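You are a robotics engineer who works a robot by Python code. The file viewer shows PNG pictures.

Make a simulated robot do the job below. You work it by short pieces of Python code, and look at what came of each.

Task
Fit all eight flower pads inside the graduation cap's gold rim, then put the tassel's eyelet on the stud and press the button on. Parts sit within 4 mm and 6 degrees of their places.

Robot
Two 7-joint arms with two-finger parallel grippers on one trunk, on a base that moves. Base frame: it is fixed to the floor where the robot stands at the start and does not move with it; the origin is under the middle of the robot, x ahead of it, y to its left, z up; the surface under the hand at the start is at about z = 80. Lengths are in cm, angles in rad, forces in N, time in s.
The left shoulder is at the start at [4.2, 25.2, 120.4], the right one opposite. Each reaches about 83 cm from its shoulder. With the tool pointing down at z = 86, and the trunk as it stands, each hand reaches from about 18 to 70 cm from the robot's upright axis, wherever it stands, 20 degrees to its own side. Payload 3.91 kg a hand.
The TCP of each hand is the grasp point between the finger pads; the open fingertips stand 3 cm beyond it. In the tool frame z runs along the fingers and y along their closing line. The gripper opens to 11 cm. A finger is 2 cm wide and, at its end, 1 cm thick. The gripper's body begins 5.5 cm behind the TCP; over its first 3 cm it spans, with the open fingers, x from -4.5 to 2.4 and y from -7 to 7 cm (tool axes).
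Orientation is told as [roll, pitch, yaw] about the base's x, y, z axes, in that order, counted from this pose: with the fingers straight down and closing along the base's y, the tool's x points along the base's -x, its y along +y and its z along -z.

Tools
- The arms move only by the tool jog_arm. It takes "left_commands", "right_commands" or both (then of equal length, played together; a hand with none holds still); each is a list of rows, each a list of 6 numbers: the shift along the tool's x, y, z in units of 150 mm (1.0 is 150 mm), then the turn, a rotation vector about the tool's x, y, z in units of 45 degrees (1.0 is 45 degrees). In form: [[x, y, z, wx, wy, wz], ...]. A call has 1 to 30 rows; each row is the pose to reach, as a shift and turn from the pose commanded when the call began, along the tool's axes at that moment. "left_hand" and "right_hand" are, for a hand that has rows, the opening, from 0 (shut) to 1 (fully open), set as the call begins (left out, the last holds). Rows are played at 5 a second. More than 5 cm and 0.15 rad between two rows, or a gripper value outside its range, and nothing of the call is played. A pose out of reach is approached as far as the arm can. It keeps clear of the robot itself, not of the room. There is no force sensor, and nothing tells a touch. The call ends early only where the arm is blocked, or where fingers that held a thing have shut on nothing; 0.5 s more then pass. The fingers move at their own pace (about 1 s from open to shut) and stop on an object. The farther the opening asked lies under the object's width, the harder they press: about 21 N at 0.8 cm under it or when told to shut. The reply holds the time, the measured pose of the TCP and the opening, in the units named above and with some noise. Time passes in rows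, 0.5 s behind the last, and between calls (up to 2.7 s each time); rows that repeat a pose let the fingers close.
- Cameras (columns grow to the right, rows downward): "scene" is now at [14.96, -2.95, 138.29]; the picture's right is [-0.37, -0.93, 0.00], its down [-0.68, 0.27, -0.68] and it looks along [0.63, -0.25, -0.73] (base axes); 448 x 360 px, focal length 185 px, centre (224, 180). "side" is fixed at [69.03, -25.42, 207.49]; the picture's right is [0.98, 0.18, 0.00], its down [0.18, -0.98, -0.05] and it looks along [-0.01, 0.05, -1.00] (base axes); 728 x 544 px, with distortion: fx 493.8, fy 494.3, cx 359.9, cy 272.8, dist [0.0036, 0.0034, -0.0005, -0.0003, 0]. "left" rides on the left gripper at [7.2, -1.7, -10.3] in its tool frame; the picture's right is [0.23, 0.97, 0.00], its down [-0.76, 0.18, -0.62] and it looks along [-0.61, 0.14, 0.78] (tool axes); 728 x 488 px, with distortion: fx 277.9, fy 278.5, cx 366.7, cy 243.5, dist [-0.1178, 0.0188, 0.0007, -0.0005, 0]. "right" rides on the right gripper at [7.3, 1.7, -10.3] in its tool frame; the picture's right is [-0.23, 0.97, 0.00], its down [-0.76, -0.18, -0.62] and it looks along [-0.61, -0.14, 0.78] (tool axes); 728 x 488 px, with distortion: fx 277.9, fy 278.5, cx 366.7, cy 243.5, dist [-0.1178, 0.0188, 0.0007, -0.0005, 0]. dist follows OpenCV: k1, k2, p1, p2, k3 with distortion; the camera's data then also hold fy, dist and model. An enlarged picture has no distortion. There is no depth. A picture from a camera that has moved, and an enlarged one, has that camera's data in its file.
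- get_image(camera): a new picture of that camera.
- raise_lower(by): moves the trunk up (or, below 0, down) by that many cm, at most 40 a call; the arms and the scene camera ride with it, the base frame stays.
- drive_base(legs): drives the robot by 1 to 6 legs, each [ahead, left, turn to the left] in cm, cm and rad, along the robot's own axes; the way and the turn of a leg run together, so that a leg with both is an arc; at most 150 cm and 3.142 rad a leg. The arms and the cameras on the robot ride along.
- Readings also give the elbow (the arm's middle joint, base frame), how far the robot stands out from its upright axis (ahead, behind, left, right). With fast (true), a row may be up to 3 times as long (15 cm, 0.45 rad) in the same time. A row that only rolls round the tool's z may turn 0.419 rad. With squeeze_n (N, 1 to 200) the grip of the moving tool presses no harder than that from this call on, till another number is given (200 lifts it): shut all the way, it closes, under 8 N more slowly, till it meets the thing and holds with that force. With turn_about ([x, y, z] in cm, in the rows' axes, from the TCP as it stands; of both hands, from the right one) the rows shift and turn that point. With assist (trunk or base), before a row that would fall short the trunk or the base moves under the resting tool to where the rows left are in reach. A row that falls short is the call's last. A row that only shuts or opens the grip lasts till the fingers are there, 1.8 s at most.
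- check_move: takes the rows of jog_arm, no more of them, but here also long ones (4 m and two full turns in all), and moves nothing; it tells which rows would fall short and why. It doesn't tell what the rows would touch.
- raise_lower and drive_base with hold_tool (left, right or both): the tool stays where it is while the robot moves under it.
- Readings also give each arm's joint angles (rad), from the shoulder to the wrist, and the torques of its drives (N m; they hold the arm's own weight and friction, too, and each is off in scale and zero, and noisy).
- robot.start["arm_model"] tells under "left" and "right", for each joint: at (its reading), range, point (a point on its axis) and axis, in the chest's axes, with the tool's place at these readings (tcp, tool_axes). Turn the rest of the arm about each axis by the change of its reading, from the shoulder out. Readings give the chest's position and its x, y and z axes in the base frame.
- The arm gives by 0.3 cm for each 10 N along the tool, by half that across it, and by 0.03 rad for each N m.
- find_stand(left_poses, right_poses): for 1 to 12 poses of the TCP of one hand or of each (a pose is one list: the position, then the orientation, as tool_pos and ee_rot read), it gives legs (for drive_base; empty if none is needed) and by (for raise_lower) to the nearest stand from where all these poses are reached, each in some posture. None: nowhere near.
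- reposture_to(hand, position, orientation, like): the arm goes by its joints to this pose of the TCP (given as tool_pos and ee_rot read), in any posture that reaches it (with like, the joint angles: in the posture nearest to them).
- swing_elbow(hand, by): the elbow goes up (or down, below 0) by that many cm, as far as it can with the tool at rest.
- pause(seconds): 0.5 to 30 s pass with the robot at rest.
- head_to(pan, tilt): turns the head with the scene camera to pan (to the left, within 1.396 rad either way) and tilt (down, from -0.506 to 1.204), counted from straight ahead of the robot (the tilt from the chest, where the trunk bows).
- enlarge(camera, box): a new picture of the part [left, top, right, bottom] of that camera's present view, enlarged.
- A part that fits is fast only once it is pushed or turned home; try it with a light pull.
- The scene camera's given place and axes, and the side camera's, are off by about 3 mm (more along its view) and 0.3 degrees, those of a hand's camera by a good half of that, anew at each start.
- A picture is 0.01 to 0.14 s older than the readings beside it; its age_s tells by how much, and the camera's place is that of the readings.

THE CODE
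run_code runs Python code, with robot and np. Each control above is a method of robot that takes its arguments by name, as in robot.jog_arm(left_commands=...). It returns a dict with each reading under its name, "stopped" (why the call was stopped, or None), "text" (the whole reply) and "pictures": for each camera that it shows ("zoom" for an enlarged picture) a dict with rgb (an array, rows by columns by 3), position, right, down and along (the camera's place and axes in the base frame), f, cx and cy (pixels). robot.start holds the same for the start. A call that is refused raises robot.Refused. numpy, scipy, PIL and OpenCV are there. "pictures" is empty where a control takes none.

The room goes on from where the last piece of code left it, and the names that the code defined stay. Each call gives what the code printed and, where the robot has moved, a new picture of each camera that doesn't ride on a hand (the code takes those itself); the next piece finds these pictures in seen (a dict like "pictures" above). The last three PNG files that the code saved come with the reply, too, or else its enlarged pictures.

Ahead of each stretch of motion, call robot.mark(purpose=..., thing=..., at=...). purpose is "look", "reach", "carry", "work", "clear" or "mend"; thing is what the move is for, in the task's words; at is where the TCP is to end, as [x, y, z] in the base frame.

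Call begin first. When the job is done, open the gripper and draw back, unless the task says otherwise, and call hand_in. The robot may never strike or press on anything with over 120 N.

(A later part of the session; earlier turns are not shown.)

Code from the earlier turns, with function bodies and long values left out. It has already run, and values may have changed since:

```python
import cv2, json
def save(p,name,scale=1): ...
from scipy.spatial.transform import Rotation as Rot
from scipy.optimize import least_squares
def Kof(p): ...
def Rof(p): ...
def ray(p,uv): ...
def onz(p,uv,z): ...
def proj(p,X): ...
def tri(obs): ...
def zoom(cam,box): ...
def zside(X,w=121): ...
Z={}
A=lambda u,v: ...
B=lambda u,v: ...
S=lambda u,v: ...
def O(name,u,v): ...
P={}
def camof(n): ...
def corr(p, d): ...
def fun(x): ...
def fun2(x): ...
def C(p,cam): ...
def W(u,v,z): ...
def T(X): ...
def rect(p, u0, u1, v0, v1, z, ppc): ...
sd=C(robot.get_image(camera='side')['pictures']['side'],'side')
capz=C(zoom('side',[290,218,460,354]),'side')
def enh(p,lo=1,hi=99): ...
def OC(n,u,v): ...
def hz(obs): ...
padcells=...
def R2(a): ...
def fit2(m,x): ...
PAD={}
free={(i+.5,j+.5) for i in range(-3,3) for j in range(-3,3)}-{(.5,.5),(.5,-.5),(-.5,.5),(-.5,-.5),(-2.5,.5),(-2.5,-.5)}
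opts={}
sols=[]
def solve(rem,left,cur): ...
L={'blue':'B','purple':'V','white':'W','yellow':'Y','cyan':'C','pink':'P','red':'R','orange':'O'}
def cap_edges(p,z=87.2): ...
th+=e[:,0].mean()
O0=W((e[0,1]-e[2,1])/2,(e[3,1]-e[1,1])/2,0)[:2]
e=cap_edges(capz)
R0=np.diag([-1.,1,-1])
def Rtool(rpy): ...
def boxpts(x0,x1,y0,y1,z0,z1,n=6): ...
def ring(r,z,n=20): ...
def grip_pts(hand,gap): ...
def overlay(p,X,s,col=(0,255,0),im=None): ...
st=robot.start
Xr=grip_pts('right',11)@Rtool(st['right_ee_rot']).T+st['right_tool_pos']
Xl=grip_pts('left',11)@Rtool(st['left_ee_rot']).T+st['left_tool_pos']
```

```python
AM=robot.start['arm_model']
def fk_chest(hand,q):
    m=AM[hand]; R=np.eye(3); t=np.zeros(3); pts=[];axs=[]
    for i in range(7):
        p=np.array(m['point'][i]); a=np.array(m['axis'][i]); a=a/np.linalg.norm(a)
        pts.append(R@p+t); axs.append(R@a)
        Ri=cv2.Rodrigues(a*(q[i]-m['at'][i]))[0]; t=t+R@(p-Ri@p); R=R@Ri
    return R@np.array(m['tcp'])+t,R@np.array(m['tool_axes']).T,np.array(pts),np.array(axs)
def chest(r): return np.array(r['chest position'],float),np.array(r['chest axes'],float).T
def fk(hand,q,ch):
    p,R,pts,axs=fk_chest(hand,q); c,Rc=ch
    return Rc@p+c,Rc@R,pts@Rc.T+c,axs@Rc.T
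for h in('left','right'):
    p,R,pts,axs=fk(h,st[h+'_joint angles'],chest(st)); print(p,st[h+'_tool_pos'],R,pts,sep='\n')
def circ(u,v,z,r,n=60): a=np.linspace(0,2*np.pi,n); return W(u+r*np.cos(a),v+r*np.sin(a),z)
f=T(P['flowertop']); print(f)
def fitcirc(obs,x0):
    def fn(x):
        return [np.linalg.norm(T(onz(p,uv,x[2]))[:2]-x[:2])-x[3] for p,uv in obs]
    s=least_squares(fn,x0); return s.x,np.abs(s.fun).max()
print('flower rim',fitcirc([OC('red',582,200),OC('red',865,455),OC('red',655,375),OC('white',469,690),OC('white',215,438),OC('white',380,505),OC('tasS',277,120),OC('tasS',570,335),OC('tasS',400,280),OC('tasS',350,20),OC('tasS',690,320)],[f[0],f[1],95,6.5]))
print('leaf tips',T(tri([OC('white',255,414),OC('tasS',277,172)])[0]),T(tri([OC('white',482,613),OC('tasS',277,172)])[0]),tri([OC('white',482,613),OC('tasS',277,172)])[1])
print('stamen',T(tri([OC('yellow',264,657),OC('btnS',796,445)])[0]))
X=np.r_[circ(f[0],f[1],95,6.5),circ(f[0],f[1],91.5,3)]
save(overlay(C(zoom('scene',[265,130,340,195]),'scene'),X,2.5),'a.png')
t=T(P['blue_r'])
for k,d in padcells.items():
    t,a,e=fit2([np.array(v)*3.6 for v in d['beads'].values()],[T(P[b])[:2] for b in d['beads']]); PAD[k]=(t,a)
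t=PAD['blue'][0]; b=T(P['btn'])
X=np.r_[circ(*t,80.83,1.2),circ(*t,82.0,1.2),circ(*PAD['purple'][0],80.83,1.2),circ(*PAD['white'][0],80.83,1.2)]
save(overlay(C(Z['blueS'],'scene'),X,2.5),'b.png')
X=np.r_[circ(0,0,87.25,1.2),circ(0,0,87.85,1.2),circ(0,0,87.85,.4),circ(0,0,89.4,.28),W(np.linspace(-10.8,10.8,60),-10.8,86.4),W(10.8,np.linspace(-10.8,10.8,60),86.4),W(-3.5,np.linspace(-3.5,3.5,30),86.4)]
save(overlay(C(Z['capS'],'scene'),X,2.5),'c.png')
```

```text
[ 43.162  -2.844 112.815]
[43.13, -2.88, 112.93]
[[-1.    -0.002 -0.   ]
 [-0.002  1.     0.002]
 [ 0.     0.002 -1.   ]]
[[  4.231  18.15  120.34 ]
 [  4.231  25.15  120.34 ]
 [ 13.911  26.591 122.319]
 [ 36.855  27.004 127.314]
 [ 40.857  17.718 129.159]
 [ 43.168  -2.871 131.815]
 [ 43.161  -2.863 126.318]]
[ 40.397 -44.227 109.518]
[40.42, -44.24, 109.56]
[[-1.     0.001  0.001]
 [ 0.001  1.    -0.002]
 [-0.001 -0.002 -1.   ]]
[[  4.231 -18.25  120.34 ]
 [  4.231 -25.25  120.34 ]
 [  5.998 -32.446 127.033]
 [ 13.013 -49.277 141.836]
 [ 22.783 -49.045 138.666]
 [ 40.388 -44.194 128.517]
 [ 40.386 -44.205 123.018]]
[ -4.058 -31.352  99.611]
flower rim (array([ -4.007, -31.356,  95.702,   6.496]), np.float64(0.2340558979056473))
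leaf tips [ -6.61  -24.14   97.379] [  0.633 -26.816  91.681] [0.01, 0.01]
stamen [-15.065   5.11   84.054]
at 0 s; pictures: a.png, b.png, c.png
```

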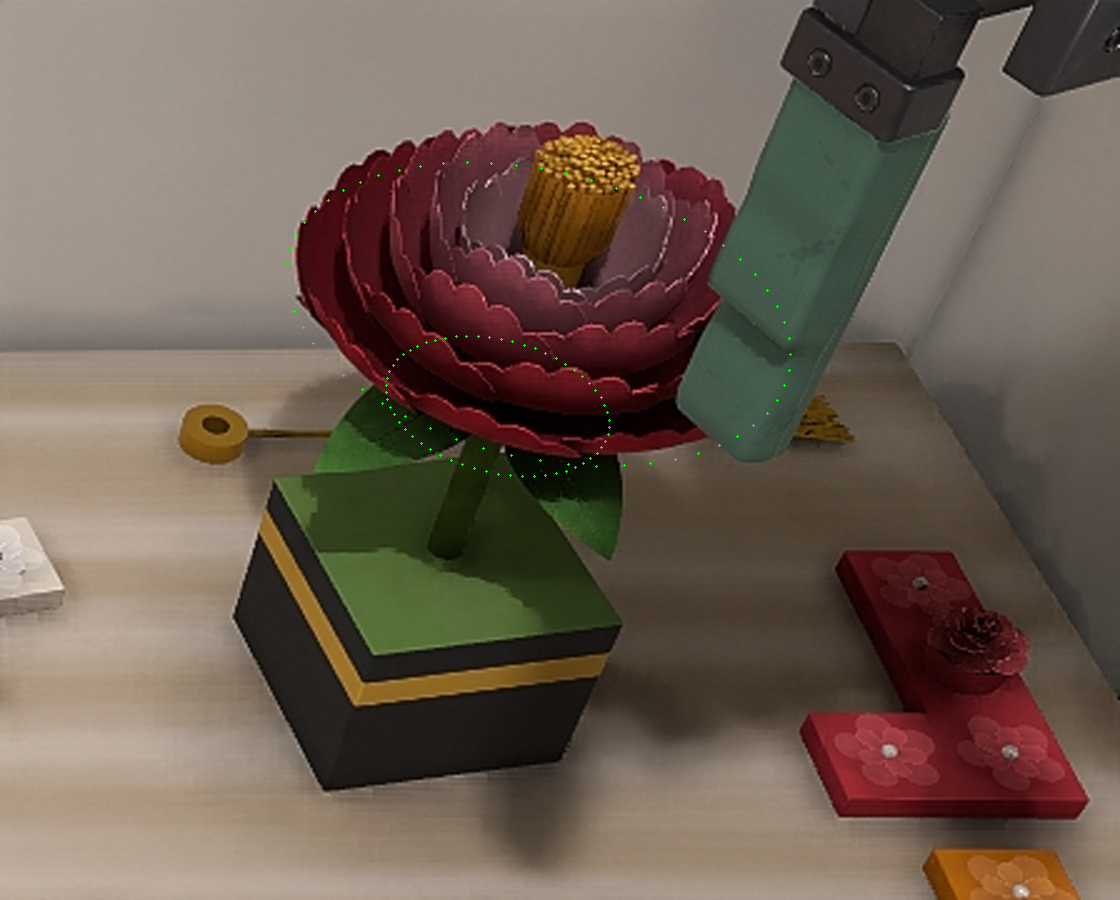

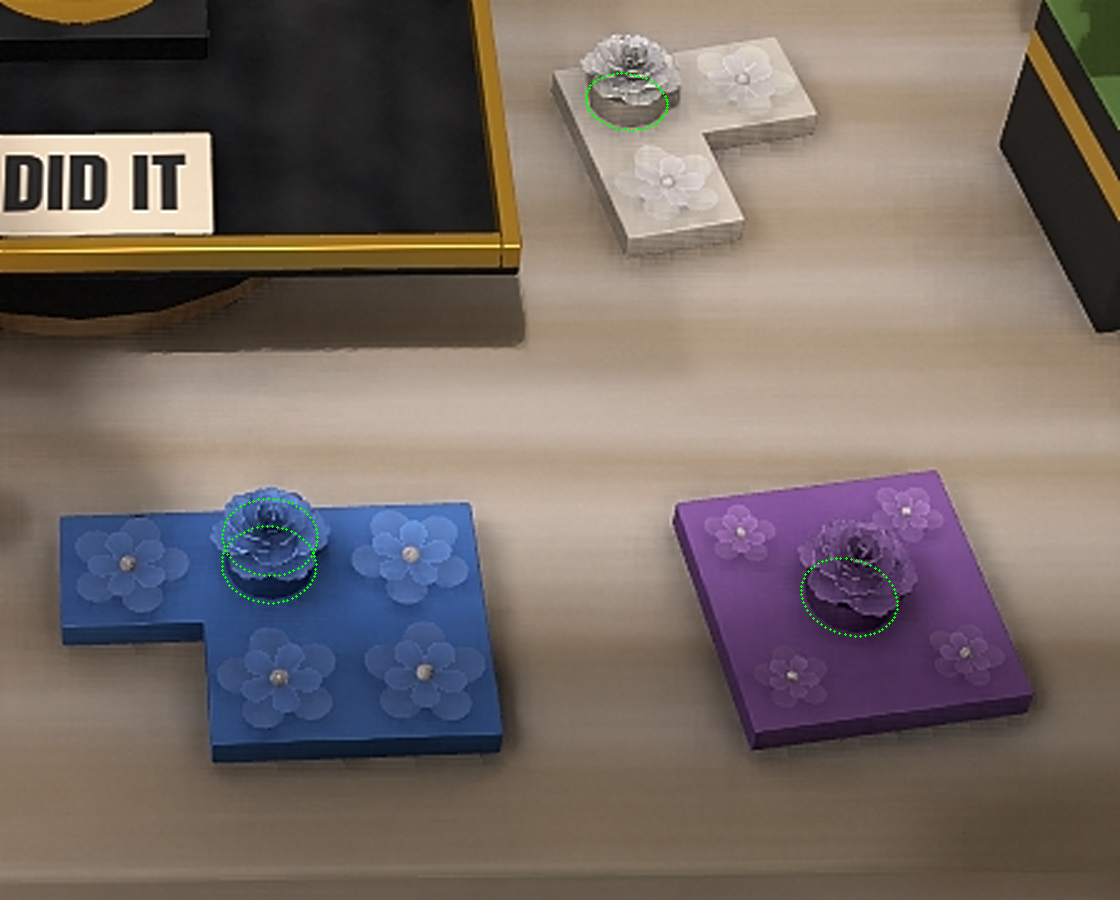

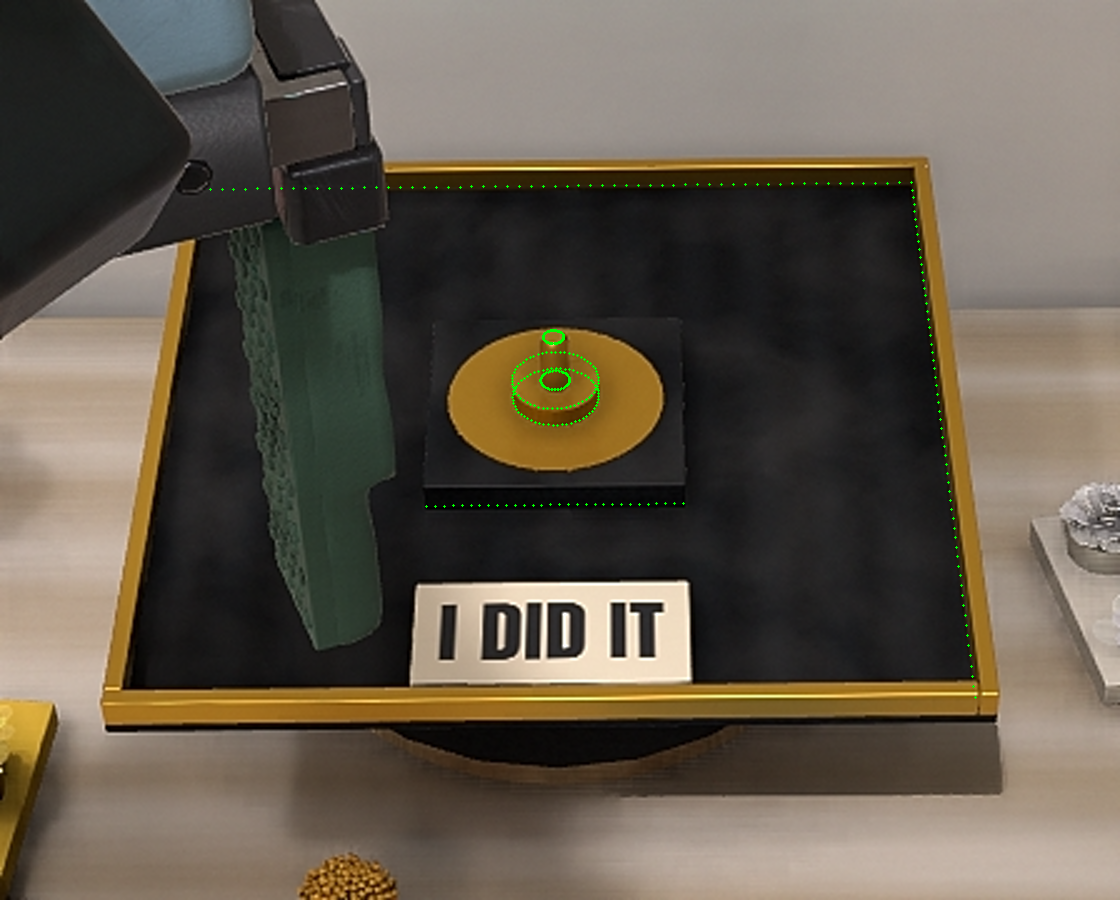

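```python
def sd_cyl(X,c,r,z0,z1):
    d=np.stack([np.linalg.norm(X[:,:2]-np.array(c),axis=1)-r,np.maximum(z0-X[:,2],X[:,2]-z1)],1)
    return np.linalg.norm(np.maximum(d,0),axis=1)+np.minimum(d.max(1),0)
def sd_box(X,lo,hi):
    d=np.maximum(np.array(lo)-X,X-np.array(hi)); return np.linalg.norm(np.maximum(d,0),axis=1)+np.minimum(d.max(1),0)
OBST={'back':lambda X:14.5-X[:,0],'rwall':lambda X:X[:,1]+55.6,
'flower':lambda X:np.minimum(np.minimum(sd_cyl(X,(-4.03,-31.35),6.6,91.3,96.3),sd_cyl(X,(-4.03,-31.35),5.4,91.3,98)),sd_cyl(X,(-4.03,-31.35),3.3,91,99.8)),
'pot':lambda X:sd_cyl(X,(-4.03,-31.35),5.4,80,86.3),'cap':lambda X:sd_box(X,(-11.3,-11.3,86),(11.3,11.3,87.2)),
'rod':lambda X:np.minimum(sd_cyl(X,(-11.0,50.97),1.1,80,97.2),sd_box(X,(-16,46,80),(-6,56,87))),
'bowl1':lambda X:sd_cyl(X,(-15.3,27.2),4.5,80,85),'bowl2':lambda X:sd_cyl(X,(1.7,34.6),6.5,80,84),'bowl3':lambda X:sd_cyl(X,(3.3,21.3),3.6,80,85),'bowl4':lambda X:sd_cyl(X,(-17.6,-34.5),2.8,80,85),
'stamen':lambda X:sd_cyl(X,(-15.07,5.11),1.3,80,84.2)}
def Rz(a): return Rot.from_euler('z',a).as_matrix()
def RT(phi,lean=0,side=0):
    # tool axes in the base frame; phi: yaw from the table's axes (deg), lean: wrist toward the camera's side (deg)
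    return Rz(th+np.radians(phi))@Rot.from_euler('y',-np.radians(lean)).as_matrix()@Rot.from_euler('x',np.radians(side)).as_matrix()@R0
_gp={}
def gpts(hand,gap):
    if (hand,gap) not in _gp:
        g=gap/2; _gp[hand,gap]=np.r_[grip_pts(hand,gap),boxpts(-1,1,g,g+1,0,3,3),boxpts(-1,1,-g-1,-g,0,3,3)]
    return _gp[hand,gap]
def clear(hand,p,R,gap=4.5,skip=()):
    X=T(gpts(hand,gap)@R.T+p); w=T(p-19*R[:,2])[None]
    return {k:float(min(f(X).min(),f(w)[0]-5.2)) for k,f in OBST.items() if k not in skip}
def tcp_at(uvz,R,d=2.2): return W(*uvz)-d*R[:,2]
GOAL={'blue':((-5.4,-5.4),0),'purple':((0,-7.2),0),'white':((-9,9),90),'yellow':((9,-7.2),90),'cyan':((5.4,-5.4),-90),'pink':((5.4,1.8),-90),'red':((5.4,9),180),'orange':((-3.6,5.4),90)}
def worst(c): k=min(c,key=c.get); return '%s %.1f'%(k,c[k])
for k,hand in [('red','right'),('orange','right'),('white','right'),('yellow','right'),('pink','left'),('cyan','left')]:
    print(k)
    for phi in (range(-135,16,15) if hand=='right' else range(-30,106,15)):
        row=[]
        for lean in (-20,-10,0,10,20):
            R=RT(phi,lean); c1=clear(hand,tcp_at((*PAD[k][0],81.9),R),R)
            R=RT(phi+GOAL[k][1]-np.degrees(PAD[k][1]),lean); c2=clear(hand,tcp_at((*GOAL[k][0],88.3),R),R,skip=('cap',))
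            row.append('%-11s|%-11s'%(worst(c1),worst(c2)))
        print('  %4d'%phi,'   '.join(row))
print('eye'); E=T(P['eye'])
for phi in range(-180,181,15):
    row=[]
    for lean in (-30,-20,-10,0,10,20,30):
        R=RT(phi,lean); c1=clear('right',tcp_at((*E[:2],80.9),R),R,gap=4); row.append('f%.1f b%.1f c%.1f'%(c1['flower'],c1['back'],c1['cap']))
    print('  %4d'%phi,' | '.join(row))
```

```text
|stamen 5.2    cap 1.1    |stamen 5.2    cap 0.9    |stamen 5.1    cap 0.7    |stamen 5.1    cap 0.5    |stamen 5.2 
     0 cap 1.1    |stamen 4.7    cap 1.1    |stamen 4.6    cap 1.1    |stamen 4.6    cap 1.1    |stamen 4.6    cap 1.1    |stamen 4.6 
    15 cap 0.5    |stamen 4.5    cap 0.7    |stamen 4.3    cap 0.9    |stamen 4.2    cap 1.1    |stamen 4.2    cap 1.3    |stamen 4.2 
yellow
  -135 cap 0.5    |back -5.3     cap 1.0    |back -2.5     cap 1.6    |back 0.1      cap 2.3    |back 1.1      cap 2.8    |back 2.2   
  -120 cap 0.8    |back -6.3     cap 1.5    |back -3.0     cap 2.3    |back 0.3      cap 3.0    |back 2.0      cap 3.4    |back 3.0   
  -105 cap 0.9    |back -6.8     cap 1.9    |back -3.3     cap 2.7    |back 0.3      cap 3.7    |back 2.2      bowl1 3.4  |back 3.8   
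   -90 cap 0.9    |back -6.9     cap 2.0    |back -3.4     cap 2.9    |back 0.3      cap 4.1    |back 2.3      bowl1 3.7  |back 3.9   
   -75 cap 0.9    |back -6.5     cap 1.9    |back -3.2     cap 2.9    |back 0.3      cap 3.9    |back 2.1      bowl1 4.3  |back 3.2   
   -60 cap 0.8    |back -5.6     cap 1.5    |back -2.7     cap 2.3    |back 0.3      cap 3.1    |back 1.4      cap 3.5    |back 2.6   
   -45 cap 0.5    |back -4.3     cap 1.0    |back -2.1     cap 1.6    |back -0.3     cap 2.3    |back 0.5      cap 2.8    |back 1.4   
   -30 cap 0.4    |back -2.7     cap 0.8    |back -1.4     cap 1.3    |back -0.6     cap 1.7    |back -0.0     cap 2.1    |back 0.6   
   -15 cap 0.7    |back -1.1     cap 0.9    |back -0.8     cap 1.1    |back -0.4     cap 1.3    |back -0.2     cap 1.6    |back 0.0   
     0 cap 1.1    |back -0.0     cap 1.3    |back -0.2     cap 1.3    |back -0.3     cap 1.3    |back -0.5     cap 1.3    |back -0.6  
    15 cap 1.4    |back 0.4      cap 1.3    |back -0.1     cap 1.1    |back -0.6     cap 0.9    |back -1.3     cap 0.7    |back -2.2  
pink
   -30 back -0.8  |back 5.2      back 2.3   |back 4.3      rod 4.4    |back 2.9      rod 3.9    |back 1.4      rod 3.0    |back -1.0  
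   -15 back -1.5  |back 4.3      back 1.9   |back 3.7      rod 3.5    |back 3.0      rod 1.5    |back 2.1      rod 0.4    |back 0.5   
     0 back -1.8  |back 3.7      back 1.8   |back 3.4      rod 3.5    |back 3.1      rod 1.3    |back 2.7      rod -0.4   |back 2.3   
    15 back -1.5  |back 3.2      back 1.9   |back 3.3      rod 4.5    |back 3.4      rod 3.0    |back 3.5      rod 2.3    |back 3.5   
    30 back -0.8  |back 1.7      back 2.3   |back 2.4      back 5.5   |back 3.0      rod 4.3    |back 3.5      rod 2.9    |back 3.9   
    45 back 0.4   |back 0.0      back 2.9   |back 1.9      rod 4.9    |back 3.1      rod 3.8    |back 3.8      rod 2.7    |back 4.6   
    60 back 1.9   |back -1.4     back 3.6   |back 1.2      rod 4.6    |back 3.5      rod 3.7    |back 4.6      rod 2.8    |back 5.6   
    75 back 3.6   |back -2.5     back 4.1   |back 0.6      rod 4.6    |back 3.9      rod 4.0    |back 5.6      rod 3.4    |back 6.5   
    90 rod 4.5    |back -3.2     rod 4.7    |back 0.3      rod 5.0    |back 3.9      rod 4.7    |back 5.8      rod 4.4    |back 7.2   
   105 rod 3.4    |back -3.3     rod 4.0    |back 0.2      rod 4.6    |back 3.9      back 4.1   |back 6.0      back 3.6   |back 7.6   
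cyan
   -30 rod 2.5    |back 4.7      rod 2.4    |back 3.9      rod 2.2    |back 3.1      rod 1.8    |back 1.8      rod 1.4    |back -0.2  
   -15 rod 2.2    |back 3.9      rod 2.1    |back 3.5      rod 2.0    |back 3.0      rod 1.9    |back 2.4      rod 1.9    |back 1.5   
     0 rod 1.4    |back 3.5      rod 2.1    |back 3.4      rod 2.2    |back 3.3      rod 2.2    |back 3.2      rod 2.2    |back 3.1   
    15 rod 1.3    |back 2.4      rod 1.8    |back 2.8      rod 2.0    |back 3.1      rod 2.1    |back 3.4      rod 2.3    |back 3.7   
    30 rod 1.3    |back 0.7      rod 1.8    |back 2.1      rod 2.3    |back 3.0      rod 2.6    |back 3.6      rod 2.5    |back 4.2   
    45 rod 1.1    |back -0.8     rod 2.2    |back 1.5      rod 3.0    |back 3.3      rod 3.0    |back 4.2      rod 3.0    |back 5.1   
    60 rod 0.7    |back -2.1     rod 2.2    |back 0.9      rod 3.3    |back 3.9      rod 3.8    |back 5.1      rod 3.7    |back 6.3   
    75 rod 0.7    |back -2.9     rod 2.2    |back 0.4      rod 3.3    |back 3.9      rod 4.5    |back 5.7      rod 4.4    |back 6.9   
    90 rod 1.1    |back -3.3     rod 2.2    |back 0.2      rod 3.4    |back 3.9      rod 4.8    |back 6.0      rod 4.7    |back 7.5   
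   105 rod 1.1    |back -3.2     rod 2.2    |back 0.3      rod 3.3    |back 3.9      rod 4.0    |back 5.8      rod 3.9    |back 7.3   
eye
  -180 f-5.2 b4.9 c11.3 | f-2.9 b2.0 c11.3 | f-0.9 b-0.8 c11.3 | f0.6 b-3.3 c11.3 | f2.3 b-5.5 c11.3 | f3.8 b-7.4 c11.3 | f5.4 b-8.8 c11.3
  -165 f-5.7 b4.5 c12.0 | f-3.4 b1.8 c11.7 | f-1.0 b-0.9 c11.3 | f0.9 b-3.3 c10.9 | f2.8 b-5.4 c10.5 | f4.1 b-7.2 c10.2 | f5.7 b-8.6 c9.8
  -150 f-5.3 b3.8 c13.0 | f-2.9 b1.3 c12.3 | f-0.9 b-1.0 c11.6 | f0.6 b-3.2 c10.9 | f2.4 b-5.1 c10.2 | f3.8 b-6.8 c9.4 | f5.4 b-8.0 c8.5
  -135 f-3.8 b3.3 c14.2 | f-2.1 b1.3 c13.3 | f-0.6 b-0.7 c12.3 | f0.6 b-2.4 c11.3 | f2.1 b-4.0 c10.3 | f3.5 b-5.3 c9.2 | f4.9 b-6.4 c7.8
  -120 f-2.0 b3.0 c15.2 | f-1.3 b1.6 c14.5 | f-0.8 b0.2 c13.3 | f0.2 b-1.0 c11.1 | f1.8 b-2.2 c9.0 | f3.3 b-3.1 c7.1 | f4.5 b-3.8 c6.2
  -105 f-0.9 b2.0 c15.8 | f-0.8 b1.6 c15.0 | f-0.9 b1.3 c12.6 | f-0.6 b0.9 c10.1 | f0.6 b0.3 c7.4 | f2.0 b-0.1 c4.5 | f3.5 b-1.0 c2.3
   -90 f-0.6 b1.4 c16.5 | f-0.6 b1.4 c14.8 | f-0.6 b1.4 c12.3 | f-0.6 b1.4 c9.7 | f-0.0 b1.4 c6.9 | f0.8 b1.4 c3.9 | f2.0 b1.4 c1.2
   -75 f0.6 b-1.0 c15.8 | f-0.0 b-0.1 c14.6 | f-0.2 b0.4 c12.2 | f-0.2 b0.9 c9.8 | f-0.2 b1.3 c7.0 | f-0.0 b1.6 c4.1 | f0.7 b2.0 c1.4
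   -60 f1.9 b-3.5 c15.2 | f0.8 b-1.9 c14.2 | f-0.1 b-0.1 c12.0 | f-0.6 b0.9 c9.8 | f-0.6 b1.6 c7.3 | f-0.6 b2.3 c4.5 | f-0.5 b3.0 c2.0
   -45 f3.4 b-5.7 c14.3 | f2.0 b-3.4 c13.3 | f0.6 b-0.8 c12.2 | f-0.6 b1.3 c10.3 | f-0.9 b2.3 c8.0 | f-0.8 b3.3 c5.6 | f-0.9 b3.9 c3.6
   -30 f4.7 b-7.4 c13.0 | f3.3 b-4.5 c12.3 | f1.8 b-1.4 c11.6 | f0.1 b1.8 c10.9 | f-0.8 b3.3 c9.5 | f-1.3 b4.4 c7.6 | f-1.9 b4.4 c6.1
   -15 f4.3 b-8.5 c12.0 | f2.3 b-5.2 c11.7 | f0.9 b-1.8 c11.3 | f0.3 b1.8 c10.9 | f-0.6 b3.6 c10.5 | f-2.1 b5.0 c10.2 | f-3.8 b5.0 c9.4
     0 f3.9 b-8.8 c11.3 | f1.4 b-5.5 c11.3 | f-0.8 b-1.9 c11.3 | f-2.2 b1.8 c11.3 | f-2.3 b3.9 c11.3 | f-2.9 b5.5 c11.3 | f-5.2 b5.7 c11.3
    15 f3.6 b-8.5 c9.8 | f0.8 b-5.2 c10.2 | f-1.5 b-1.8 c10.5 | f-3.3 b1.8 c10.9 | f-3.3 b3.6 c11.3 | f-3.4 b5.0 c11.7 | f-5.7 b5.0 c12.0
    30 f3.4 b-7.4 c8.5 | f0.7 b-4.5 c9.4 | f-1.4 b-1.4 c10.2 | f-3.3 b1.8 c10.9 | f-3.3 b3.3 c11.6 | f-2.9 b4.4 c12.3 | f-5.3 b4.4 c13.0
    45 f2.8 b-5.7 c7.8 | f0.2 b-3.4 c9.2 | f-1.8 b-0.8 c10.3 | f-3.0 b1.3 c11.3 | f-2.8 b2.3 c12.3 | f-2.1 b3.3 c13.3 | f-3.8 b3.9 c14.2
    60 f2.1 b-3.5 c7.7 | f-0.0 b-1.9 c9.4 | f-1.1 b-0.1 c10.9 | f-1.7 b0.9 c12.1 | f-1.1 b1.6 c13.3 | f-1.3 b2.3 c14.5 | f-2.0 b3.0 c15.2
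    75 f1.7 b-1.0 c7.3 | f0.5 b-0.1 c9.0 | f0.2 b0.4 c10.8 | f-0.6 b0.9 c12.2 | f-0.9 b1.3 c13.7 | f-0.8 b1.6 c15.3 | f-0.9 b2.0 c15.8
    90 f1.7 b1.4 c7.5 | f0.8 b1.4 c9.2 | f-0.0 b1.4 c11.0 | f-0.6 b1.4 c12.5 | f-0.6 b1.4 c14.1 | f-0.6 b1.4 c15.7 | f-0.6 b1.4 c16.5
   105 f0.7 b2.0 c7.3 | f-0.0 b1.6 c9.0 | f-0.2 b1.3 c10.8 | f-0.2 b0.9 c12.2 | f-0.2 b0.4 c13.7 | f-0.0 b-0.1 c15.3 | f0.6 b-1.0 c15.8
   120 f-0.5 b3.0 c7.7 | f-0.6 b2.3 c9.4 | f-0.6 b1.6 c10.9 | f-0.6 b0.9 c12.1 | f-0.1 b-0.1 c13.3 | f0.8 b-1.9 c14.6 | f1.9 b-3.5 c15.2
   135 f-0.9 b3.9 c7.8 | f-0.8 b3.3 c9.2 | f-0.9 b2.2 c10.3 | f-0.6 b0.4 c11.3 | f0.6 b-1.2 c12.3 | f2.0 b-3.4 c13.3 | f3.4 b-5.7 c14.3
   150 f-1.9 b4.4 c8.5 | f-1.3 b3.1 c9.4 | f-0.8 b0.7 c10.2 | f0.1 b-1.5 c10.9 | f1.8 b-3.4 c11.6 | f3.3 b-5.0 c12.3 | f4.5 b-7.4 c13.0
   165 f-3.8 b5.0 c9.7 | f-2.1 b2.4 c10.2 | f-0.6 b-0.3 c10.5 | f0.6 b-2.7 c10.9 | f2.1 b-4.9 c11.3 | f3.5 b-6.6 c11.7 | f4.9 b-8.5 c12.0
   180 f-5.2 b4.9 c11.3 | f-2.9 b2.0 c11.3 | f-0.9 b-0.8 c11.3 | f0.6 b-3.3 c11.3 | f2.3 b-5.5 c11.3 | f3.8 b-7.4 c11.3 | f5.4 b-8.8 c11.3
at 0 s; pictures: none, as the robot has not moved
```

```python
for k,hand,phis in [('red','right',range(-135,-14,15)),('orange','right',range(-120,1,30)),('white','right',[-120,-105,-90,-75,-60,-45])]:
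    print(k)
    for phi in phis:
        row=[]
        for lean in (-10,-5,0,5,10):
            R=RT(phi,lean); c1=clear(hand,tcp_at((*PAD[k][0],81.9),R),R)
            row.append('f%.1f w%.1f c%.1f'%(c1['flower'],c1['rwall'],c1['cap']))
        print('  %4d'%phi,' | '.join(row))
print('eye')
for phi in (85,90,95,100,105,110):
    row=[]
    for lean in (-30,-35,-40,-45):
        R=RT(phi,lean); c1=clear('right',tcp_at((*E[:2],81.3),R),R,gap=4); row.append('f%.1f b%.1f c%.1f'%(c1['flower'],c1['back'],c1['cap']))
    print('  %4d'%phi,' | '.join(row))
def rpy(R): return Rot.from_matrix(R@R0).as_euler('xyz')
GR={'blue':('right',0,0),'purple':('right',8,0),'white':('right',-80,0),'orange':('right',-60,0),'red':('right',-115,0),'yellow':('left',-90,15),'cyan':('left',60,10),'pink':('left',70,10)}
def pick_pose(k):
    h,phi,lean=GR[k]; R=RT(phi,lean); return tcp_at((*PAD[k][0],81.9),R),R
def place_pose(k):
    h,phi,lean=GR[k]; R=RT(phi+GOAL[k][1]-np.degrees(PAD[k][1]),lean); return tcp_at((*GOAL[k][0],88.3),R),R
poses={'left':[],'right':[]}
for k in GR:
    for p,R in(pick_pose(k),place_pose(k)): poses[GR[k][0]].append(np.r_[p,rpy(R)].tolist())
r=robot.find_stand(left_poses=poses['left'],right_poses=poses['right']); print(r['text'])
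r=robot.check_move(right_commands=[[0.5,2,0,0,0,0]]); print(r)
```

```text
red
  -135 f6.7 w-0.9 c32.9 | f6.1 w0.4 c32.4 | f5.4 w1.2 c31.9 | f4.6 w1.7 c30.9 | f3.8 w2.2 c30.0
  -120 f5.4 w-1.5 c32.7 | f4.6 w0.1 c31.4 | f4.0 w1.7 c30.2 | f3.5 w2.6 c29.0 | f3.1 w3.2 c27.8
  -105 f4.0 w-1.9 c31.8 | f2.8 w-0.1 c30.4 | f1.8 w1.7 c29.0 | f0.9 w2.8 c27.7 | f0.1 w3.5 c26.4
   -90 f3.2 w-2.0 c31.3 | f1.8 w-0.2 c29.8 | f0.5 w1.7 c28.4 | f-0.6 w3.1 c27.0 | f-1.7 w3.9 c25.7
   -75 f3.1 w-1.9 c31.2 | f1.7 w-0.1 c29.8 | f0.6 w1.7 c28.4 | f-0.6 w2.8 c27.1 | f-1.6 w3.5 c25.8
   -60 f2.9 w-1.5 c31.0 | f1.8 w0.1 c29.8 | f0.9 w1.7 c28.5 | f0.1 w2.6 c27.3 | f-0.5 w3.2 c26.1
   -45 f3.6 w-0.9 c31.4 | f3.0 w0.4 c30.3 | f2.6 w1.2 c29.2 | f2.3 w1.7 c28.2 | f2.3 w2.2 c27.2
   -30 f5.1 w-0.2 c32.2 | f4.9 w0.3 c31.4 | f4.7 w0.8 c30.6 | f4.2 w1.2 c29.8 | f3.8 w1.5 c29.1
   -15 f5.2 w0.3 c31.9 | f5.0 w0.6 c31.7 | f4.8 w0.8 c31.5 | f4.7 w1.0 c31.3 | f4.7 w1.2 c31.1
orange
  -120 f4.3 w2.4 c29.0 | f2.9 w4.0 c27.7 | f1.8 w5.6 c26.4 | f0.6 w6.5 c25.2 | f-0.4 w7.1 c24.0
   -90 f4.6 w1.9 c28.0 | f3.8 w3.8 c26.5 | f3.3 w5.6 c25.1 | f2.9 w7.1 c23.7 | f2.7 w7.8 c22.4
   -60 f6.4 w2.4 c27.9 | f6.1 w4.0 c26.8 | f5.9 w5.6 c25.8 | f5.7 w6.5 c24.8 | f5.6 w7.1 c23.8
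   -30 f5.8 w3.8 c28.5 | f5.9 w4.3 c28.2 | f6.0 w4.8 c28.0 | f6.1 w5.1 c27.7 | f6.3 w5.5 c27.5
     0 f4.9 w5.2 c28.0 | f5.6 w5.2 c28.1 | f6.4 w5.2 c28.2 | f7.1 w5.2 c28.3 | f7.7 w5.2 c28.4
white
  -120 f2.6 w31.1 c2.8 | f3.5 w32.7 c2.4 | f4.4 w34.3 c2.1 | f5.2 w35.2 c1.7 | f5.9 w35.8 c1.3
  -105 f2.6 w30.7 c3.6 | f3.8 w32.5 c3.1 | f4.7 w34.3 c2.6 | f5.5 w35.4 c2.2 | f6.2 w36.1 c1.9
   -90 f2.6 w30.6 c4.6 | f3.5 w32.4 c4.0 | f4.4 w34.3 c3.4 | f5.2 w35.7 c2.8 | f5.9 w36.5 c2.2
   -75 f3.0 w30.7 c3.6 | f3.7 w32.5 c3.1 | f4.5 w34.3 c2.6 | f5.1 w35.4 c2.2 | f5.8 w36.1 c1.9
   -60 f2.2 w31.1 c2.8 | f3.0 w32.7 c2.4 | f3.8 w34.3 c2.1 | f4.5 w35.2 c1.7 | f5.1 w35.8 c1.3
   -45 f2.3 w31.7 c2.1 | f2.7 w33.0 c1.8 | f3.2 w33.8 c1.4 | f3.7 w34.3 c1.1 | f4.1 w34.8 c0.8
eye
    85 f1.7 b0.7 c7.4 | f2.3 b0.6 c6.5 | f3.0 b0.6 c5.2 | f3.8 b0.4 c3.8
    90 f1.8 b1.4 c7.5 | f2.2 b1.4 c6.4 | f2.7 b1.4 c5.1 | f3.4 b1.4 c3.8
    95 f1.4 b1.5 c7.4 | f2.0 b1.6 c6.5 | f2.5 b1.6 c5.2 | f3.1 b1.7 c3.8
   100 f1.0 b1.7 c7.4 | f1.5 b1.9 c6.6 | f2.1 b2.0 c5.3 | f2.7 b2.1 c3.9
   105 f0.5 b2.0 c7.4 | f1.0 b2.2 c6.7 | f1.5 b2.4 c5.4 | f2.2 b2.5 c4.1
   110 f0.1 b2.3 c7.5 | f0.5 b2.5 c6.8 | f1.0 b2.8 c5.6 | f1.6 b3.0 c4.3
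legs: None
by: None
{'stopped': None, 'text': 'every row is in reach', 'every row is in reach': '', 'pictures': {}}
at 0 s; pictures: scene, side
```

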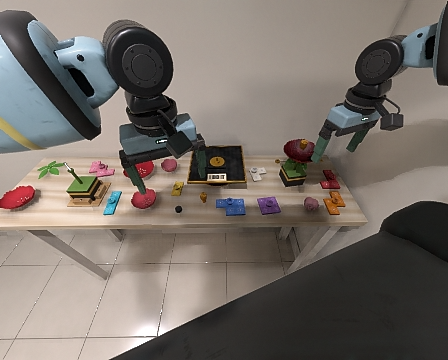

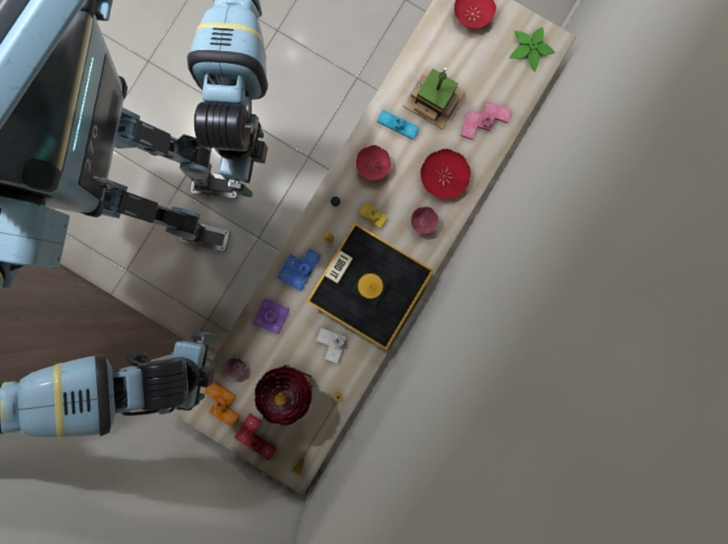

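```python
def jac(hand,q,ch):
    p,R,pts,axs=fk(hand,q,ch); return p,R,pts,axs,np.r_[np.cross(axs,p-pts).T,axs.T]
def swivel(hand,pts):
    s,e,w=pts[1],pts[3],pts[5]; a=(w-s)/np.linalg.norm(w-s); up=np.array([0,0,1.])-a*a[2]; up/=np.linalg.norm(up)
    out=np.cross(up,a)*(1 if hand=='left' else -1)
    return np.arctan2((e-s)@up,(e-s)@out)   # 0: outward, +90: up
def ik(hand,p1,R1,q0,ch,sw=None,it=60):
    q=np.array(q0,float)
    for _ in range(it):
        p,R,pts,axs,J=jac(hand,q,ch); e=np.r_[(p1-p)/30,Rot.from_matrix(R1@R.T).as_rotvec()]; J=J.copy(); J[:3]/=30
        if sw is not None:
            s0=swivel(hand,pts); g=np.zeros(7)
            for i in range(4):
                dp=np.cross(axs[i],pts-pts[i]); dp[:i+1]=0; g[i]=(swivel(hand,pts+1e-4*dp)-s0)/1e-4
            J=np.r_[J,g[None]]; e=np.r_[e,sw-s0]
        if np.abs(e).max()<1e-4: break
        dq=J.T@np.linalg.solve(J@J.T+1e-3*np.eye(len(e)),e); q+=dq*min(1,0.3/np.abs(dq).max())
    return q,np.abs(e).max()
def arm_clear(hand,q,ch):
    p,R,pts,axs=fk(hand,q,ch); w=pts[5]; e=pts[3]; a=pts[4]-w; a/=np.linalg.norm(a)
    b=axs[5]; c=np.cross(a,b); an=np.linspace(0,2*np.pi,12,endpoint=False); cs=np.outer(np.cos(an),b)+np.outer(np.sin(an),c)
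    X=T(np.concatenate([w+a*d+cs*r for d,r in((4,4.5),(7.5,6.2),(10,6.4),(15,6),(20,5))]))
    Xe=T(np.array([e,(e+pts[1])/2]))
    return {k:float(min(f(X).min(),f(Xe).min()-6.5)) for k,f in OBST.items()}
def lim(hand,q): rg=np.array(AM[hand]['range']); m=np.minimum(q-rg[:,0],rg[:,1]-q); return int(np.argmin(m))+1,float(m.min())
def chest_at(u,v,hd=0):
    Rb=Rz(th+np.radians(hd)); return W(u,v,0)+Rb@np.array([2.36,0.18,120.99]),Rb@chest(st)[1]
def interp(p0,Ra,p1,Rb,n):
    rv=Rot.from_matrix(Rb@Ra.T).as_rotvec()
    return [(p0+(p1-p0)*t,Rot.from_rotvec(rv*t).as_matrix()@Ra) for t in np.linspace(0,1,n+1)[1:]]
GR['red']=('right',-120,5)
def ik_from_start(h,p,R,ch,sw):
    q=np.array(st[h+'_joint angles']); p0,Ra,pts,_=fk(h,q,ch); s0=swivel(h,pts)
    for i,(pp,RR) in enumerate(interp(p0,Ra,p,R,5)): q,e=ik(h,pp,RR,q,ch,s0+(sw-s0)*(i+1)/5,it=20)
    q[6]=(q[6]+np.pi)%(2*np.pi)-np.pi
    return q,e
def report(u,v,hd=0):
    ch=chest_at(u,v,hd); print('stand',u,v,hd)
    items=[(k+n,GR[k][0],*f(k)) for k in GR for n,f in(('-pick',pick_pose),('-put',place_pose))]
    R=RT(97,-37); items+=[('eye-pick','right',tcp_at((*E[:2],81),R),R),('eye-put','right',tcp_at((0,0,89),R),R)]
    for n,h,p,R in items:
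        row=[]
        for sw in(-40,0,40,70):
            q,e=ik_from_start(h,p,R,ch,np.radians(sw)); row.append('X' if e>1e-3 else 'j%d %.2f %s'%(*lim(h,q),worst(arm_clear(h,q,ch))))
        print('%-12s q4 %.2f q7 %5.2f'%(n,q[3],q[6]),' | '.join(row))
for h in('left','right'): print(np.degrees(swivel(h,fk(h,st[h+'_joint angles'],chest(st))[2])))
report(-45,4)
```

```text
2.4358368398390087
45.25127848822156
stand -45 4 0
blue-pick    q4 2.22 q7  2.51 j1 -1.07 bowl4 4.2 | j1 -0.38 flower 5.3 | j2 -0.42 flower 14.5 | j2 -0.80 cap 18.2
blue-put     q4 1.98 q7  1.29 j1 -0.89 flower 0.8 | j1 -0.27 flower 8.1 | j2 -0.29 back 13.9 | j2 -0.64 back 14.8
purple-pick  q4 2.40 q7  2.26 j1 -1.59 rwall 6.4 | j1 -0.66 rwall 0.4 | j4 0.11 flower 7.1 | j2 -0.32 flower 9.3
purple-put   q4 1.81 q7  0.96 j1 -0.84 flower 0.4 | j1 -0.28 flower 7.7 | j2 -0.26 back 10.2 | j2 -0.59 back 10.5
white-pick   q4 1.79 q7  2.35 j1 -1.05 flower -2.0 | j1 -0.44 flower 0.9 | j2 -0.08 flower 5.2 | j2 -0.43 flower 8.8
white-put    q4 1.78 q7  1.39 j1 -0.77 flower 2.9 | j2 -0.47 flower 9.9 | j2 -0.68 back 16.1 | j2 -0.96 back 18.2
orange-pick  q4 2.07 q7  1.74 j6 0.13 rwall 4.3 | j3 -0.21 rwall -3.5 | j4 0.44 rwall -4.6 | j2 0.35 rwall 0.7
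orange-put   q4 1.70 q7  0.61 j1 -0.75 flower 1.4 | j2 -0.38 flower 8.9 | j2 -0.58 back 12.3 | j2 -0.86 back 13.7
red-pick     q4 1.61 q7  2.22 j1 -1.49 rwall 2.0 | j1 -1.12 rwall -3.0 | j1 0.32 rwall -1.8 | j2 0.22 rwall 2.2
red-put      q4 1.30 q7 -0.21 j1 -0.65 flower 5.0 | j2 -0.50 back 6.4 | j2 -0.66 back 6.6 | j2 -0.89 back 7.6
yellow-pick  q4 2.09 q7  1.11 j6 0.37 rod 6.8 | j4 0.42 rod 7.5 | j3 0.08 back 16.5 | j3 -0.28 back 16.2
yellow-put   q4 1.01 q7  1.23 j2 0.15 back 8.8 | j2 0.20 back 7.7 | j2 0.07 back 7.8 | j2 -0.11 back 8.9
cyan-pick    q4 2.36 q7  3.04 j6 0.11 rod 9.5 | j4 0.16 rod 7.8 | j3 -0.25 rod 8.8 | j3 -0.57 rod 11.3
cyan-put     q4 1.26 q7  0.44 j2 0.30 back 9.5 | j2 0.37 back 8.0 | j2 0.21 back 8.2 | j3 -0.04 back 9.5
pink-pick    q4 1.52 q7  1.63 j6 0.28 rod 0.1 | j6 0.67 rod 2.6 | j3 0.04 rod 6.9 | j3 -0.48 rod 9.7
pink-put     q4 1.48 q7  0.49 j6 0.30 back 9.8 | j2 0.58 back 8.0 | j3 0.30 back 8.0 | j3 -0.07 back 9.1
eye-pick     q4 1.44 q7 -0.49 j1 -0.97 flower -2.7 | j1 -0.50 flower -1.0 | j2 -0.19 flower 3.2 | j2 -0.47 back 5.4
eye-put      q4 1.35 q7 -0.38 j1 -0.72 flower 6.6 | j2 -0.62 back 11.0 | j2 -0.80 back 11.0 | j2 -1.04 back 12.3
at 0 s; pictures: none, as the robot has not moved
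```

```python
QN=np.array([1.5,0.6,-1.2,1.8,1.5,-1.5,1.0])
def ik_from_start(h,p,R,ch,sw):
    q=QN.copy(); p0,Ra,pts,_=fk(h,q,ch); s0=swivel(h,pts)
    for i,(pp,RR) in enumerate(interp(p0,Ra,p,R,5)): q,e=ik(h,pp,RR,q,ch,s0+(sw-s0)*(i+1)/5,it=20)
    q[6]=(q[6]+np.pi)%(2*np.pi)-np.pi
    return q,e
def report(u,v,hd=0,sws=(-30,0,30)):
    ch=chest_at(u,v,hd); print('stand',u,v,hd)
    items=[(k+n,GR[k][0],*f(k)) for k in GR for n,f in(('-pick',pick_pose),('-put',place_pose))]
    R=RT(97,-37); items+=[('eye-pick','right',tcp_at((*E[:2],81),R),R),('eye-put','right',tcp_at((0,0,89),R),R)]
    for n,h,p,R in items:
        row=[]
        for sw in sws:
            q,e=ik_from_start(h,p,R,ch,np.radians(sw)); row.append('X' if e>1e-3 else 'j%d %.2f %s'%(*lim(h,q),worst(arm_clear(h,q,ch))))
            if sw==0:q0=q
        print('%-12s q4 %.2f q7 %5.2f'%(n,q0[3],q0[6]),' | '.join(row))
GR['cyan']=('left',45,10); GR['pink']=('left',70,10); GR['yellow']=('left',-105,22)
report(-46,11,-5)
for uv in [(172,352),(60,372),(0,383)]:
    v=ray(sd,uv)[0]; o=sd['position']; a=T(o); b=T(o+v)-a; print('door',a+b*(-55.6-a[1])/b[1])
save(enh(zoom('side',[0,240,240,420])),'a.png',1.5)
```

```text
stand -46 11 -5
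blue-pick    q4 2.23 q7  1.56 j6 0.23 flower 8.4 | j4 0.29 flower 8.0 | j3 0.22 flower 12.8
blue-put     q4 1.95 q7  1.30 j6 0.16 flower 5.4 | j4 0.57 flower 9.2 | j3 0.34 flower 15.2
purple-pick  q4 2.30 q7  0.94 j4 0.22 flower 8.7 | j4 0.22 rwall 4.5 | j3 0.08 rwall 6.7
purple-put   q4 1.74 q7  1.09 j6 0.19 flower 4.5 | j6 0.58 flower 8.7 | j3 0.36 back 11.8
white-pick   q4 1.67 q7  2.26 j6 0.31 flower -0.2 | j6 0.67 flower 1.5 | j3 0.31 flower 4.4
white-put    q4 1.85 q7  1.60 j6 0.17 flower 5.3 | j6 0.58 flower 10.9 | j3 0.44 back 16.8
orange-pick  q4 1.81 q7  1.19 j6 0.29 rwall 4.9 | j6 0.66 rwall 2.8 | j3 -0.43 rwall 1.5
orange-put   q4 1.73 q7  0.83 j6 0.20 flower 4.8 | j6 0.58 flower 10.3 | j3 0.42 back 13.2
red-pick     q4 1.28 q7  2.12 j6 0.36 rwall 3.2 | j6 0.64 rwall 2.0 | j3 0.36 rwall 2.0
red-put      q4 1.32 q7  0.05 j6 0.37 flower 7.8 | j2 0.53 back 7.6 | j2 0.44 back 7.5
yellow-pick  q4 2.00 q7 -0.44 j4 0.51 rod 1.2 | j4 0.51 rod 6.4 | j3 0.25 rod 14.3
yellow-put   q4 0.95 q7  1.23 j2 0.15 back 10.1 | j2 0.16 back 9.4 | j2 0.08 back 9.6
cyan-pick    q4 2.44 q7  2.10 j4 0.07 rod 7.1 | j4 0.07 rod 6.0 | j3 0.01 rod 7.1
cyan-put     q4 1.04 q7  0.45 j2 0.24 back 8.4 | j2 0.26 back 7.6 | j2 0.18 back 7.7
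pink-pick    q4 1.67 q7  1.87 j6 0.30 rod 0.4 | j6 0.63 rod 3.6 | j3 0.24 rod 6.8
pink-put     q4 1.34 q7  0.83 j6 0.41 back 8.7 | j2 0.48 back 7.7 | j2 0.38 back 7.6
eye-pick     q4 1.29 q7 -0.92 j6 0.21 flower -2.0 | j6 0.38 flower -0.2 | j3 0.37 flower 2.3
eye-put      q4 1.43 q7 -0.38 j6 -0.24 flower 8.5 | j6 0.04 back 11.8 | j2 0.33 back 11.5
door [-48.857 -55.6    27.484]
door [-52.438 -55.6    89.096]
door [-53.42  -55.6   107.404]
at 0 s; pictures: a.png
```

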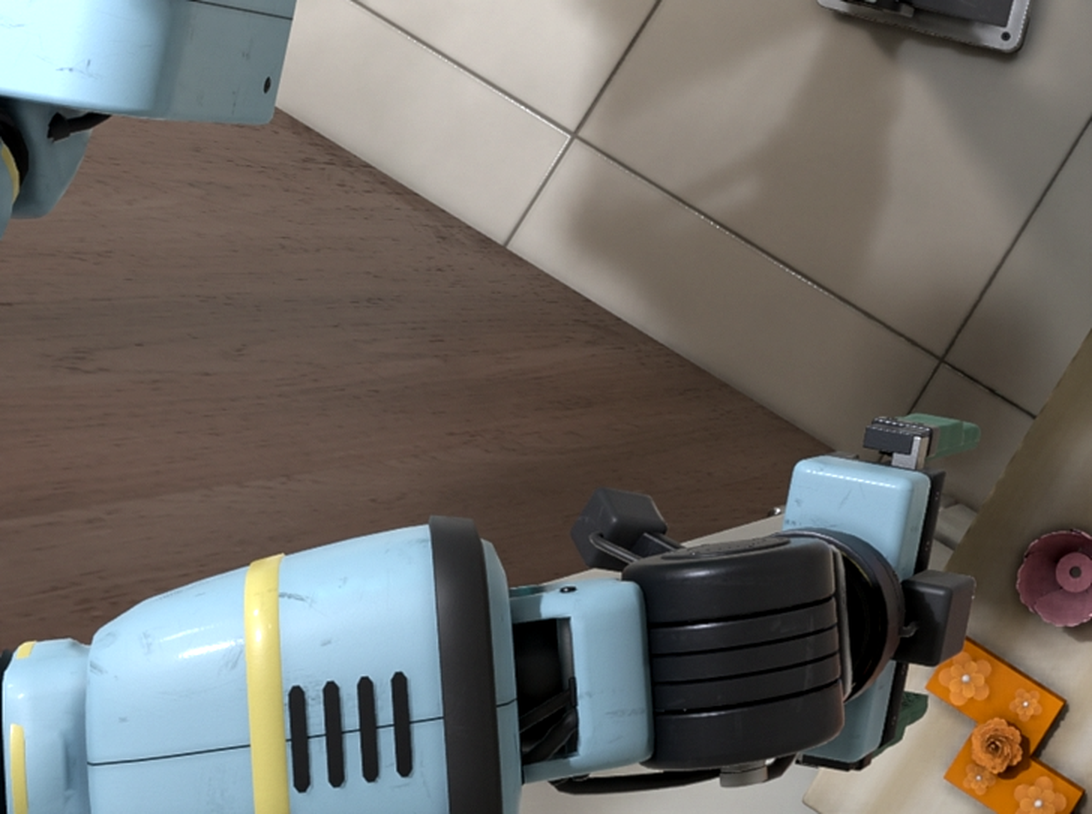

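```python
OBST['rwall']=lambda X:np.minimum(X[:,1]+55.6,sd_box(X,(-200,-70,0),(-38,-53.3,250)))
GR['cyan']=('left',60,18); GR['pink']=('left',70,10); GR['yellow']=('right',85,13); GOAL['yellow']=((9,-7.2),-90); GR['blue']=('right',10,0)
report(-46,15,0,(-20,0,20,40))
for k in GR:
    h=GR[k][0]; print(k,worst(clear(h,*pick_pose(k))),worst(clear(h,*place_pose(k),skip=('cap',))))
```

```text
stand -46 15 0
blue-pick    q4 2.33 q7  1.32 j4 0.19 flower 8.7 | j4 0.19 flower 8.7 | j4 0.19 flower 11.0 | j3 -0.00 flower 14.3
blue-put     q4 2.06 q7  1.09 j6 0.28 flower 6.6 | j4 0.46 flower 9.5 | j3 0.45 flower 13.3 | j3 0.08 back 15.4
purple-pick  q4 2.32 q7  0.77 j4 0.19 rwall 8.7 | j4 0.19 rwall 5.1 | j4 0.19 rwall 6.1 | j3 -0.31 flower 9.8
purple-put   q4 1.86 q7  1.06 j6 0.30 flower 5.4 | j6 0.58 flower 8.8 | j3 0.49 back 12.1 | j3 0.11 back 11.6
white-pick   q4 1.74 q7  2.20 j6 0.41 flower 0.8 | j6 0.67 flower 1.9 | j3 0.51 flower 3.5 | j3 0.06 flower 5.6
white-put    q4 2.01 q7  1.63 j6 0.28 flower 5.2 | j4 0.50 flower 10.5 | j4 0.50 back 16.4 | j3 0.26 back 16.5
orange-pick  q4 1.73 q7  1.04 j6 0.42 rwall 5.5 | j6 0.67 rwall 4.0 | j1 0.07 rwall 3.5 | j3 -1.27 rwall 3.7
orange-put   q4 1.88 q7  0.84 j6 0.30 flower 5.0 | j6 0.58 flower 10.0 | j3 0.53 back 12.9 | j3 0.22 back 12.9
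red-pick     q4 1.21 q7  2.00 j6 0.46 rwall 3.7 | j6 0.65 rwall 3.2 | j3 0.83 rwall 3.0 | j3 0.05 rwall 3.3
red-put      q4 1.52 q7  0.09 j6 0.44 flower 7.3 | j6 0.68 back 7.2 | j3 0.57 back 6.9 | j3 0.26 back 7.0
yellow-pick  q4 1.87 q7  0.14 j6 0.63 flower 5.4 | j4 0.64 flower 9.3 | j3 0.45 cap 13.4 | j3 0.20 cap 15.1
yellow-put   q4 1.67 q7  0.99 j6 0.48 flower 5.3 | j6 0.72 flower 8.5 | j3 0.52 back 8.5 | j3 0.14 back 8.2
cyan-pick    q4 2.37 q7  2.63 j6 0.13 rod 4.7 | j4 0.15 rod 4.3 | j7 0.14 rod 6.8 | j7 -0.07 rod 8.8
cyan-put     q4 0.88 q7  0.72 j2 0.05 back 11.4 | j2 0.05 back 11.0 | j2 0.01 back 10.9 | j2 -0.07 back 11.2
pink-pick    q4 1.62 q7  1.95 j6 0.39 rod 2.1 | j6 0.62 rod 4.2 | j3 0.54 rod 6.3 | j3 0.08 rod 8.1
pink-put     q4 1.05 q7  0.71 j2 0.22 back 9.1 | j2 0.22 back 8.6 | j2 0.18 back 8.6 | j2 0.09 back 8.9
eye-pick     q4 1.39 q7 -0.95 j6 0.27 flower -1.6 | j6 0.40 flower -0.2 | j6 0.57 flower 1.6 | j3 0.17 flower 3.7
eye-put      q4 1.63 q7 -0.33 j6 -0.20 flower 7.6 | j6 0.02 back 11.4 | j6 0.27 back 10.9 | j3 0.26 back 11.0
blue cap 2.9 stamen 10.3
purple flower 5.9 back 9.3
white cap 2.8 stamen 5.0
orange bowl4 5.5 stamen 8.6
red rwall 2.6 back 3.4
yellow cap 1.7 back 3.0
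cyan rod 3.7 back 6.0
pink rod 3.9 back 5.2
at 0 s; pictures: none, as the robot has not moved
```

```python
GR['cyan']=('left',45,18)
x,y,hd=st['robot x, y, heading']
dw=W(-46,12.5,0)[:2]-np.array([x,y]); d=R2(-hd)@dw; a=th-hd
V=np.array([[np.sin(a),-(1-np.cos(a))],[1-np.cos(a),np.sin(a)]])/a
leg=np.linalg.solve(V,d); print(d,leg,a)
robot.mark(purpose='reach',thing='pink flower pad',at=pick_pose('pink')[0].tolist())
last=robot.drive_base(legs=[[float(leg[0]),float(leg[1]),float(a)]])
print(last['text']); x,y,hd=last['robot x, y, heading']; print(T([x,y,0]),np.degrees(hd-th))
```

```text
[32.326  6.498] [30.759 12.388] -0.3689501015287411
time_s: 2.6
left_tool_pos: [71.33, -11.55, 112.81]
left_ee_rot: [0.001, 0.0, -0.367]
left_finger_gap: 11.01
left_joint angles: [2.103, 0.145, -1.468, 1.581, 1.773, -1.7, 1.461]
left_joint torques: [16.33, 0.59, 8.5, -0.43, -0.06, 0.03, 0.07]
left_elbow: [76.09, 18.4, 127.33]
right_tool_pos: [53.9, -49.28, 109.54]
right_ee_rot: [-0.001, -0.002, -0.367]
right_finger_gap: 11.0
right_joint angles: [0.073, 2.337, -0.024, 1.922, 2.229, -1.063, 0.271]
right_joint torques: [11.79, 12.6, 4.51, -4.35, -0.12, -0.06, -0.16]
right_elbow: [26.42, -44.1, 141.79]
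trunk travel left (down, up): [-46.0, 5.4]
robot x, y, heading: [31.78, 6.76, -0.368]
stands out: [47.8, 28.0, 32.9, 56.7]
chest position: [34.19, 5.66, 121.04]
chest axes: [[0.8823, -0.3402, -0.3254], [0.3597, 0.9331, -0.0001], [0.3037, -0.1169, 0.9456]]
head pan, tilt: [-0.379, 0.82]
[-46.65   12.742   0.   ] -0.00285897180729058
at 3 s; pictures: scene, side
```

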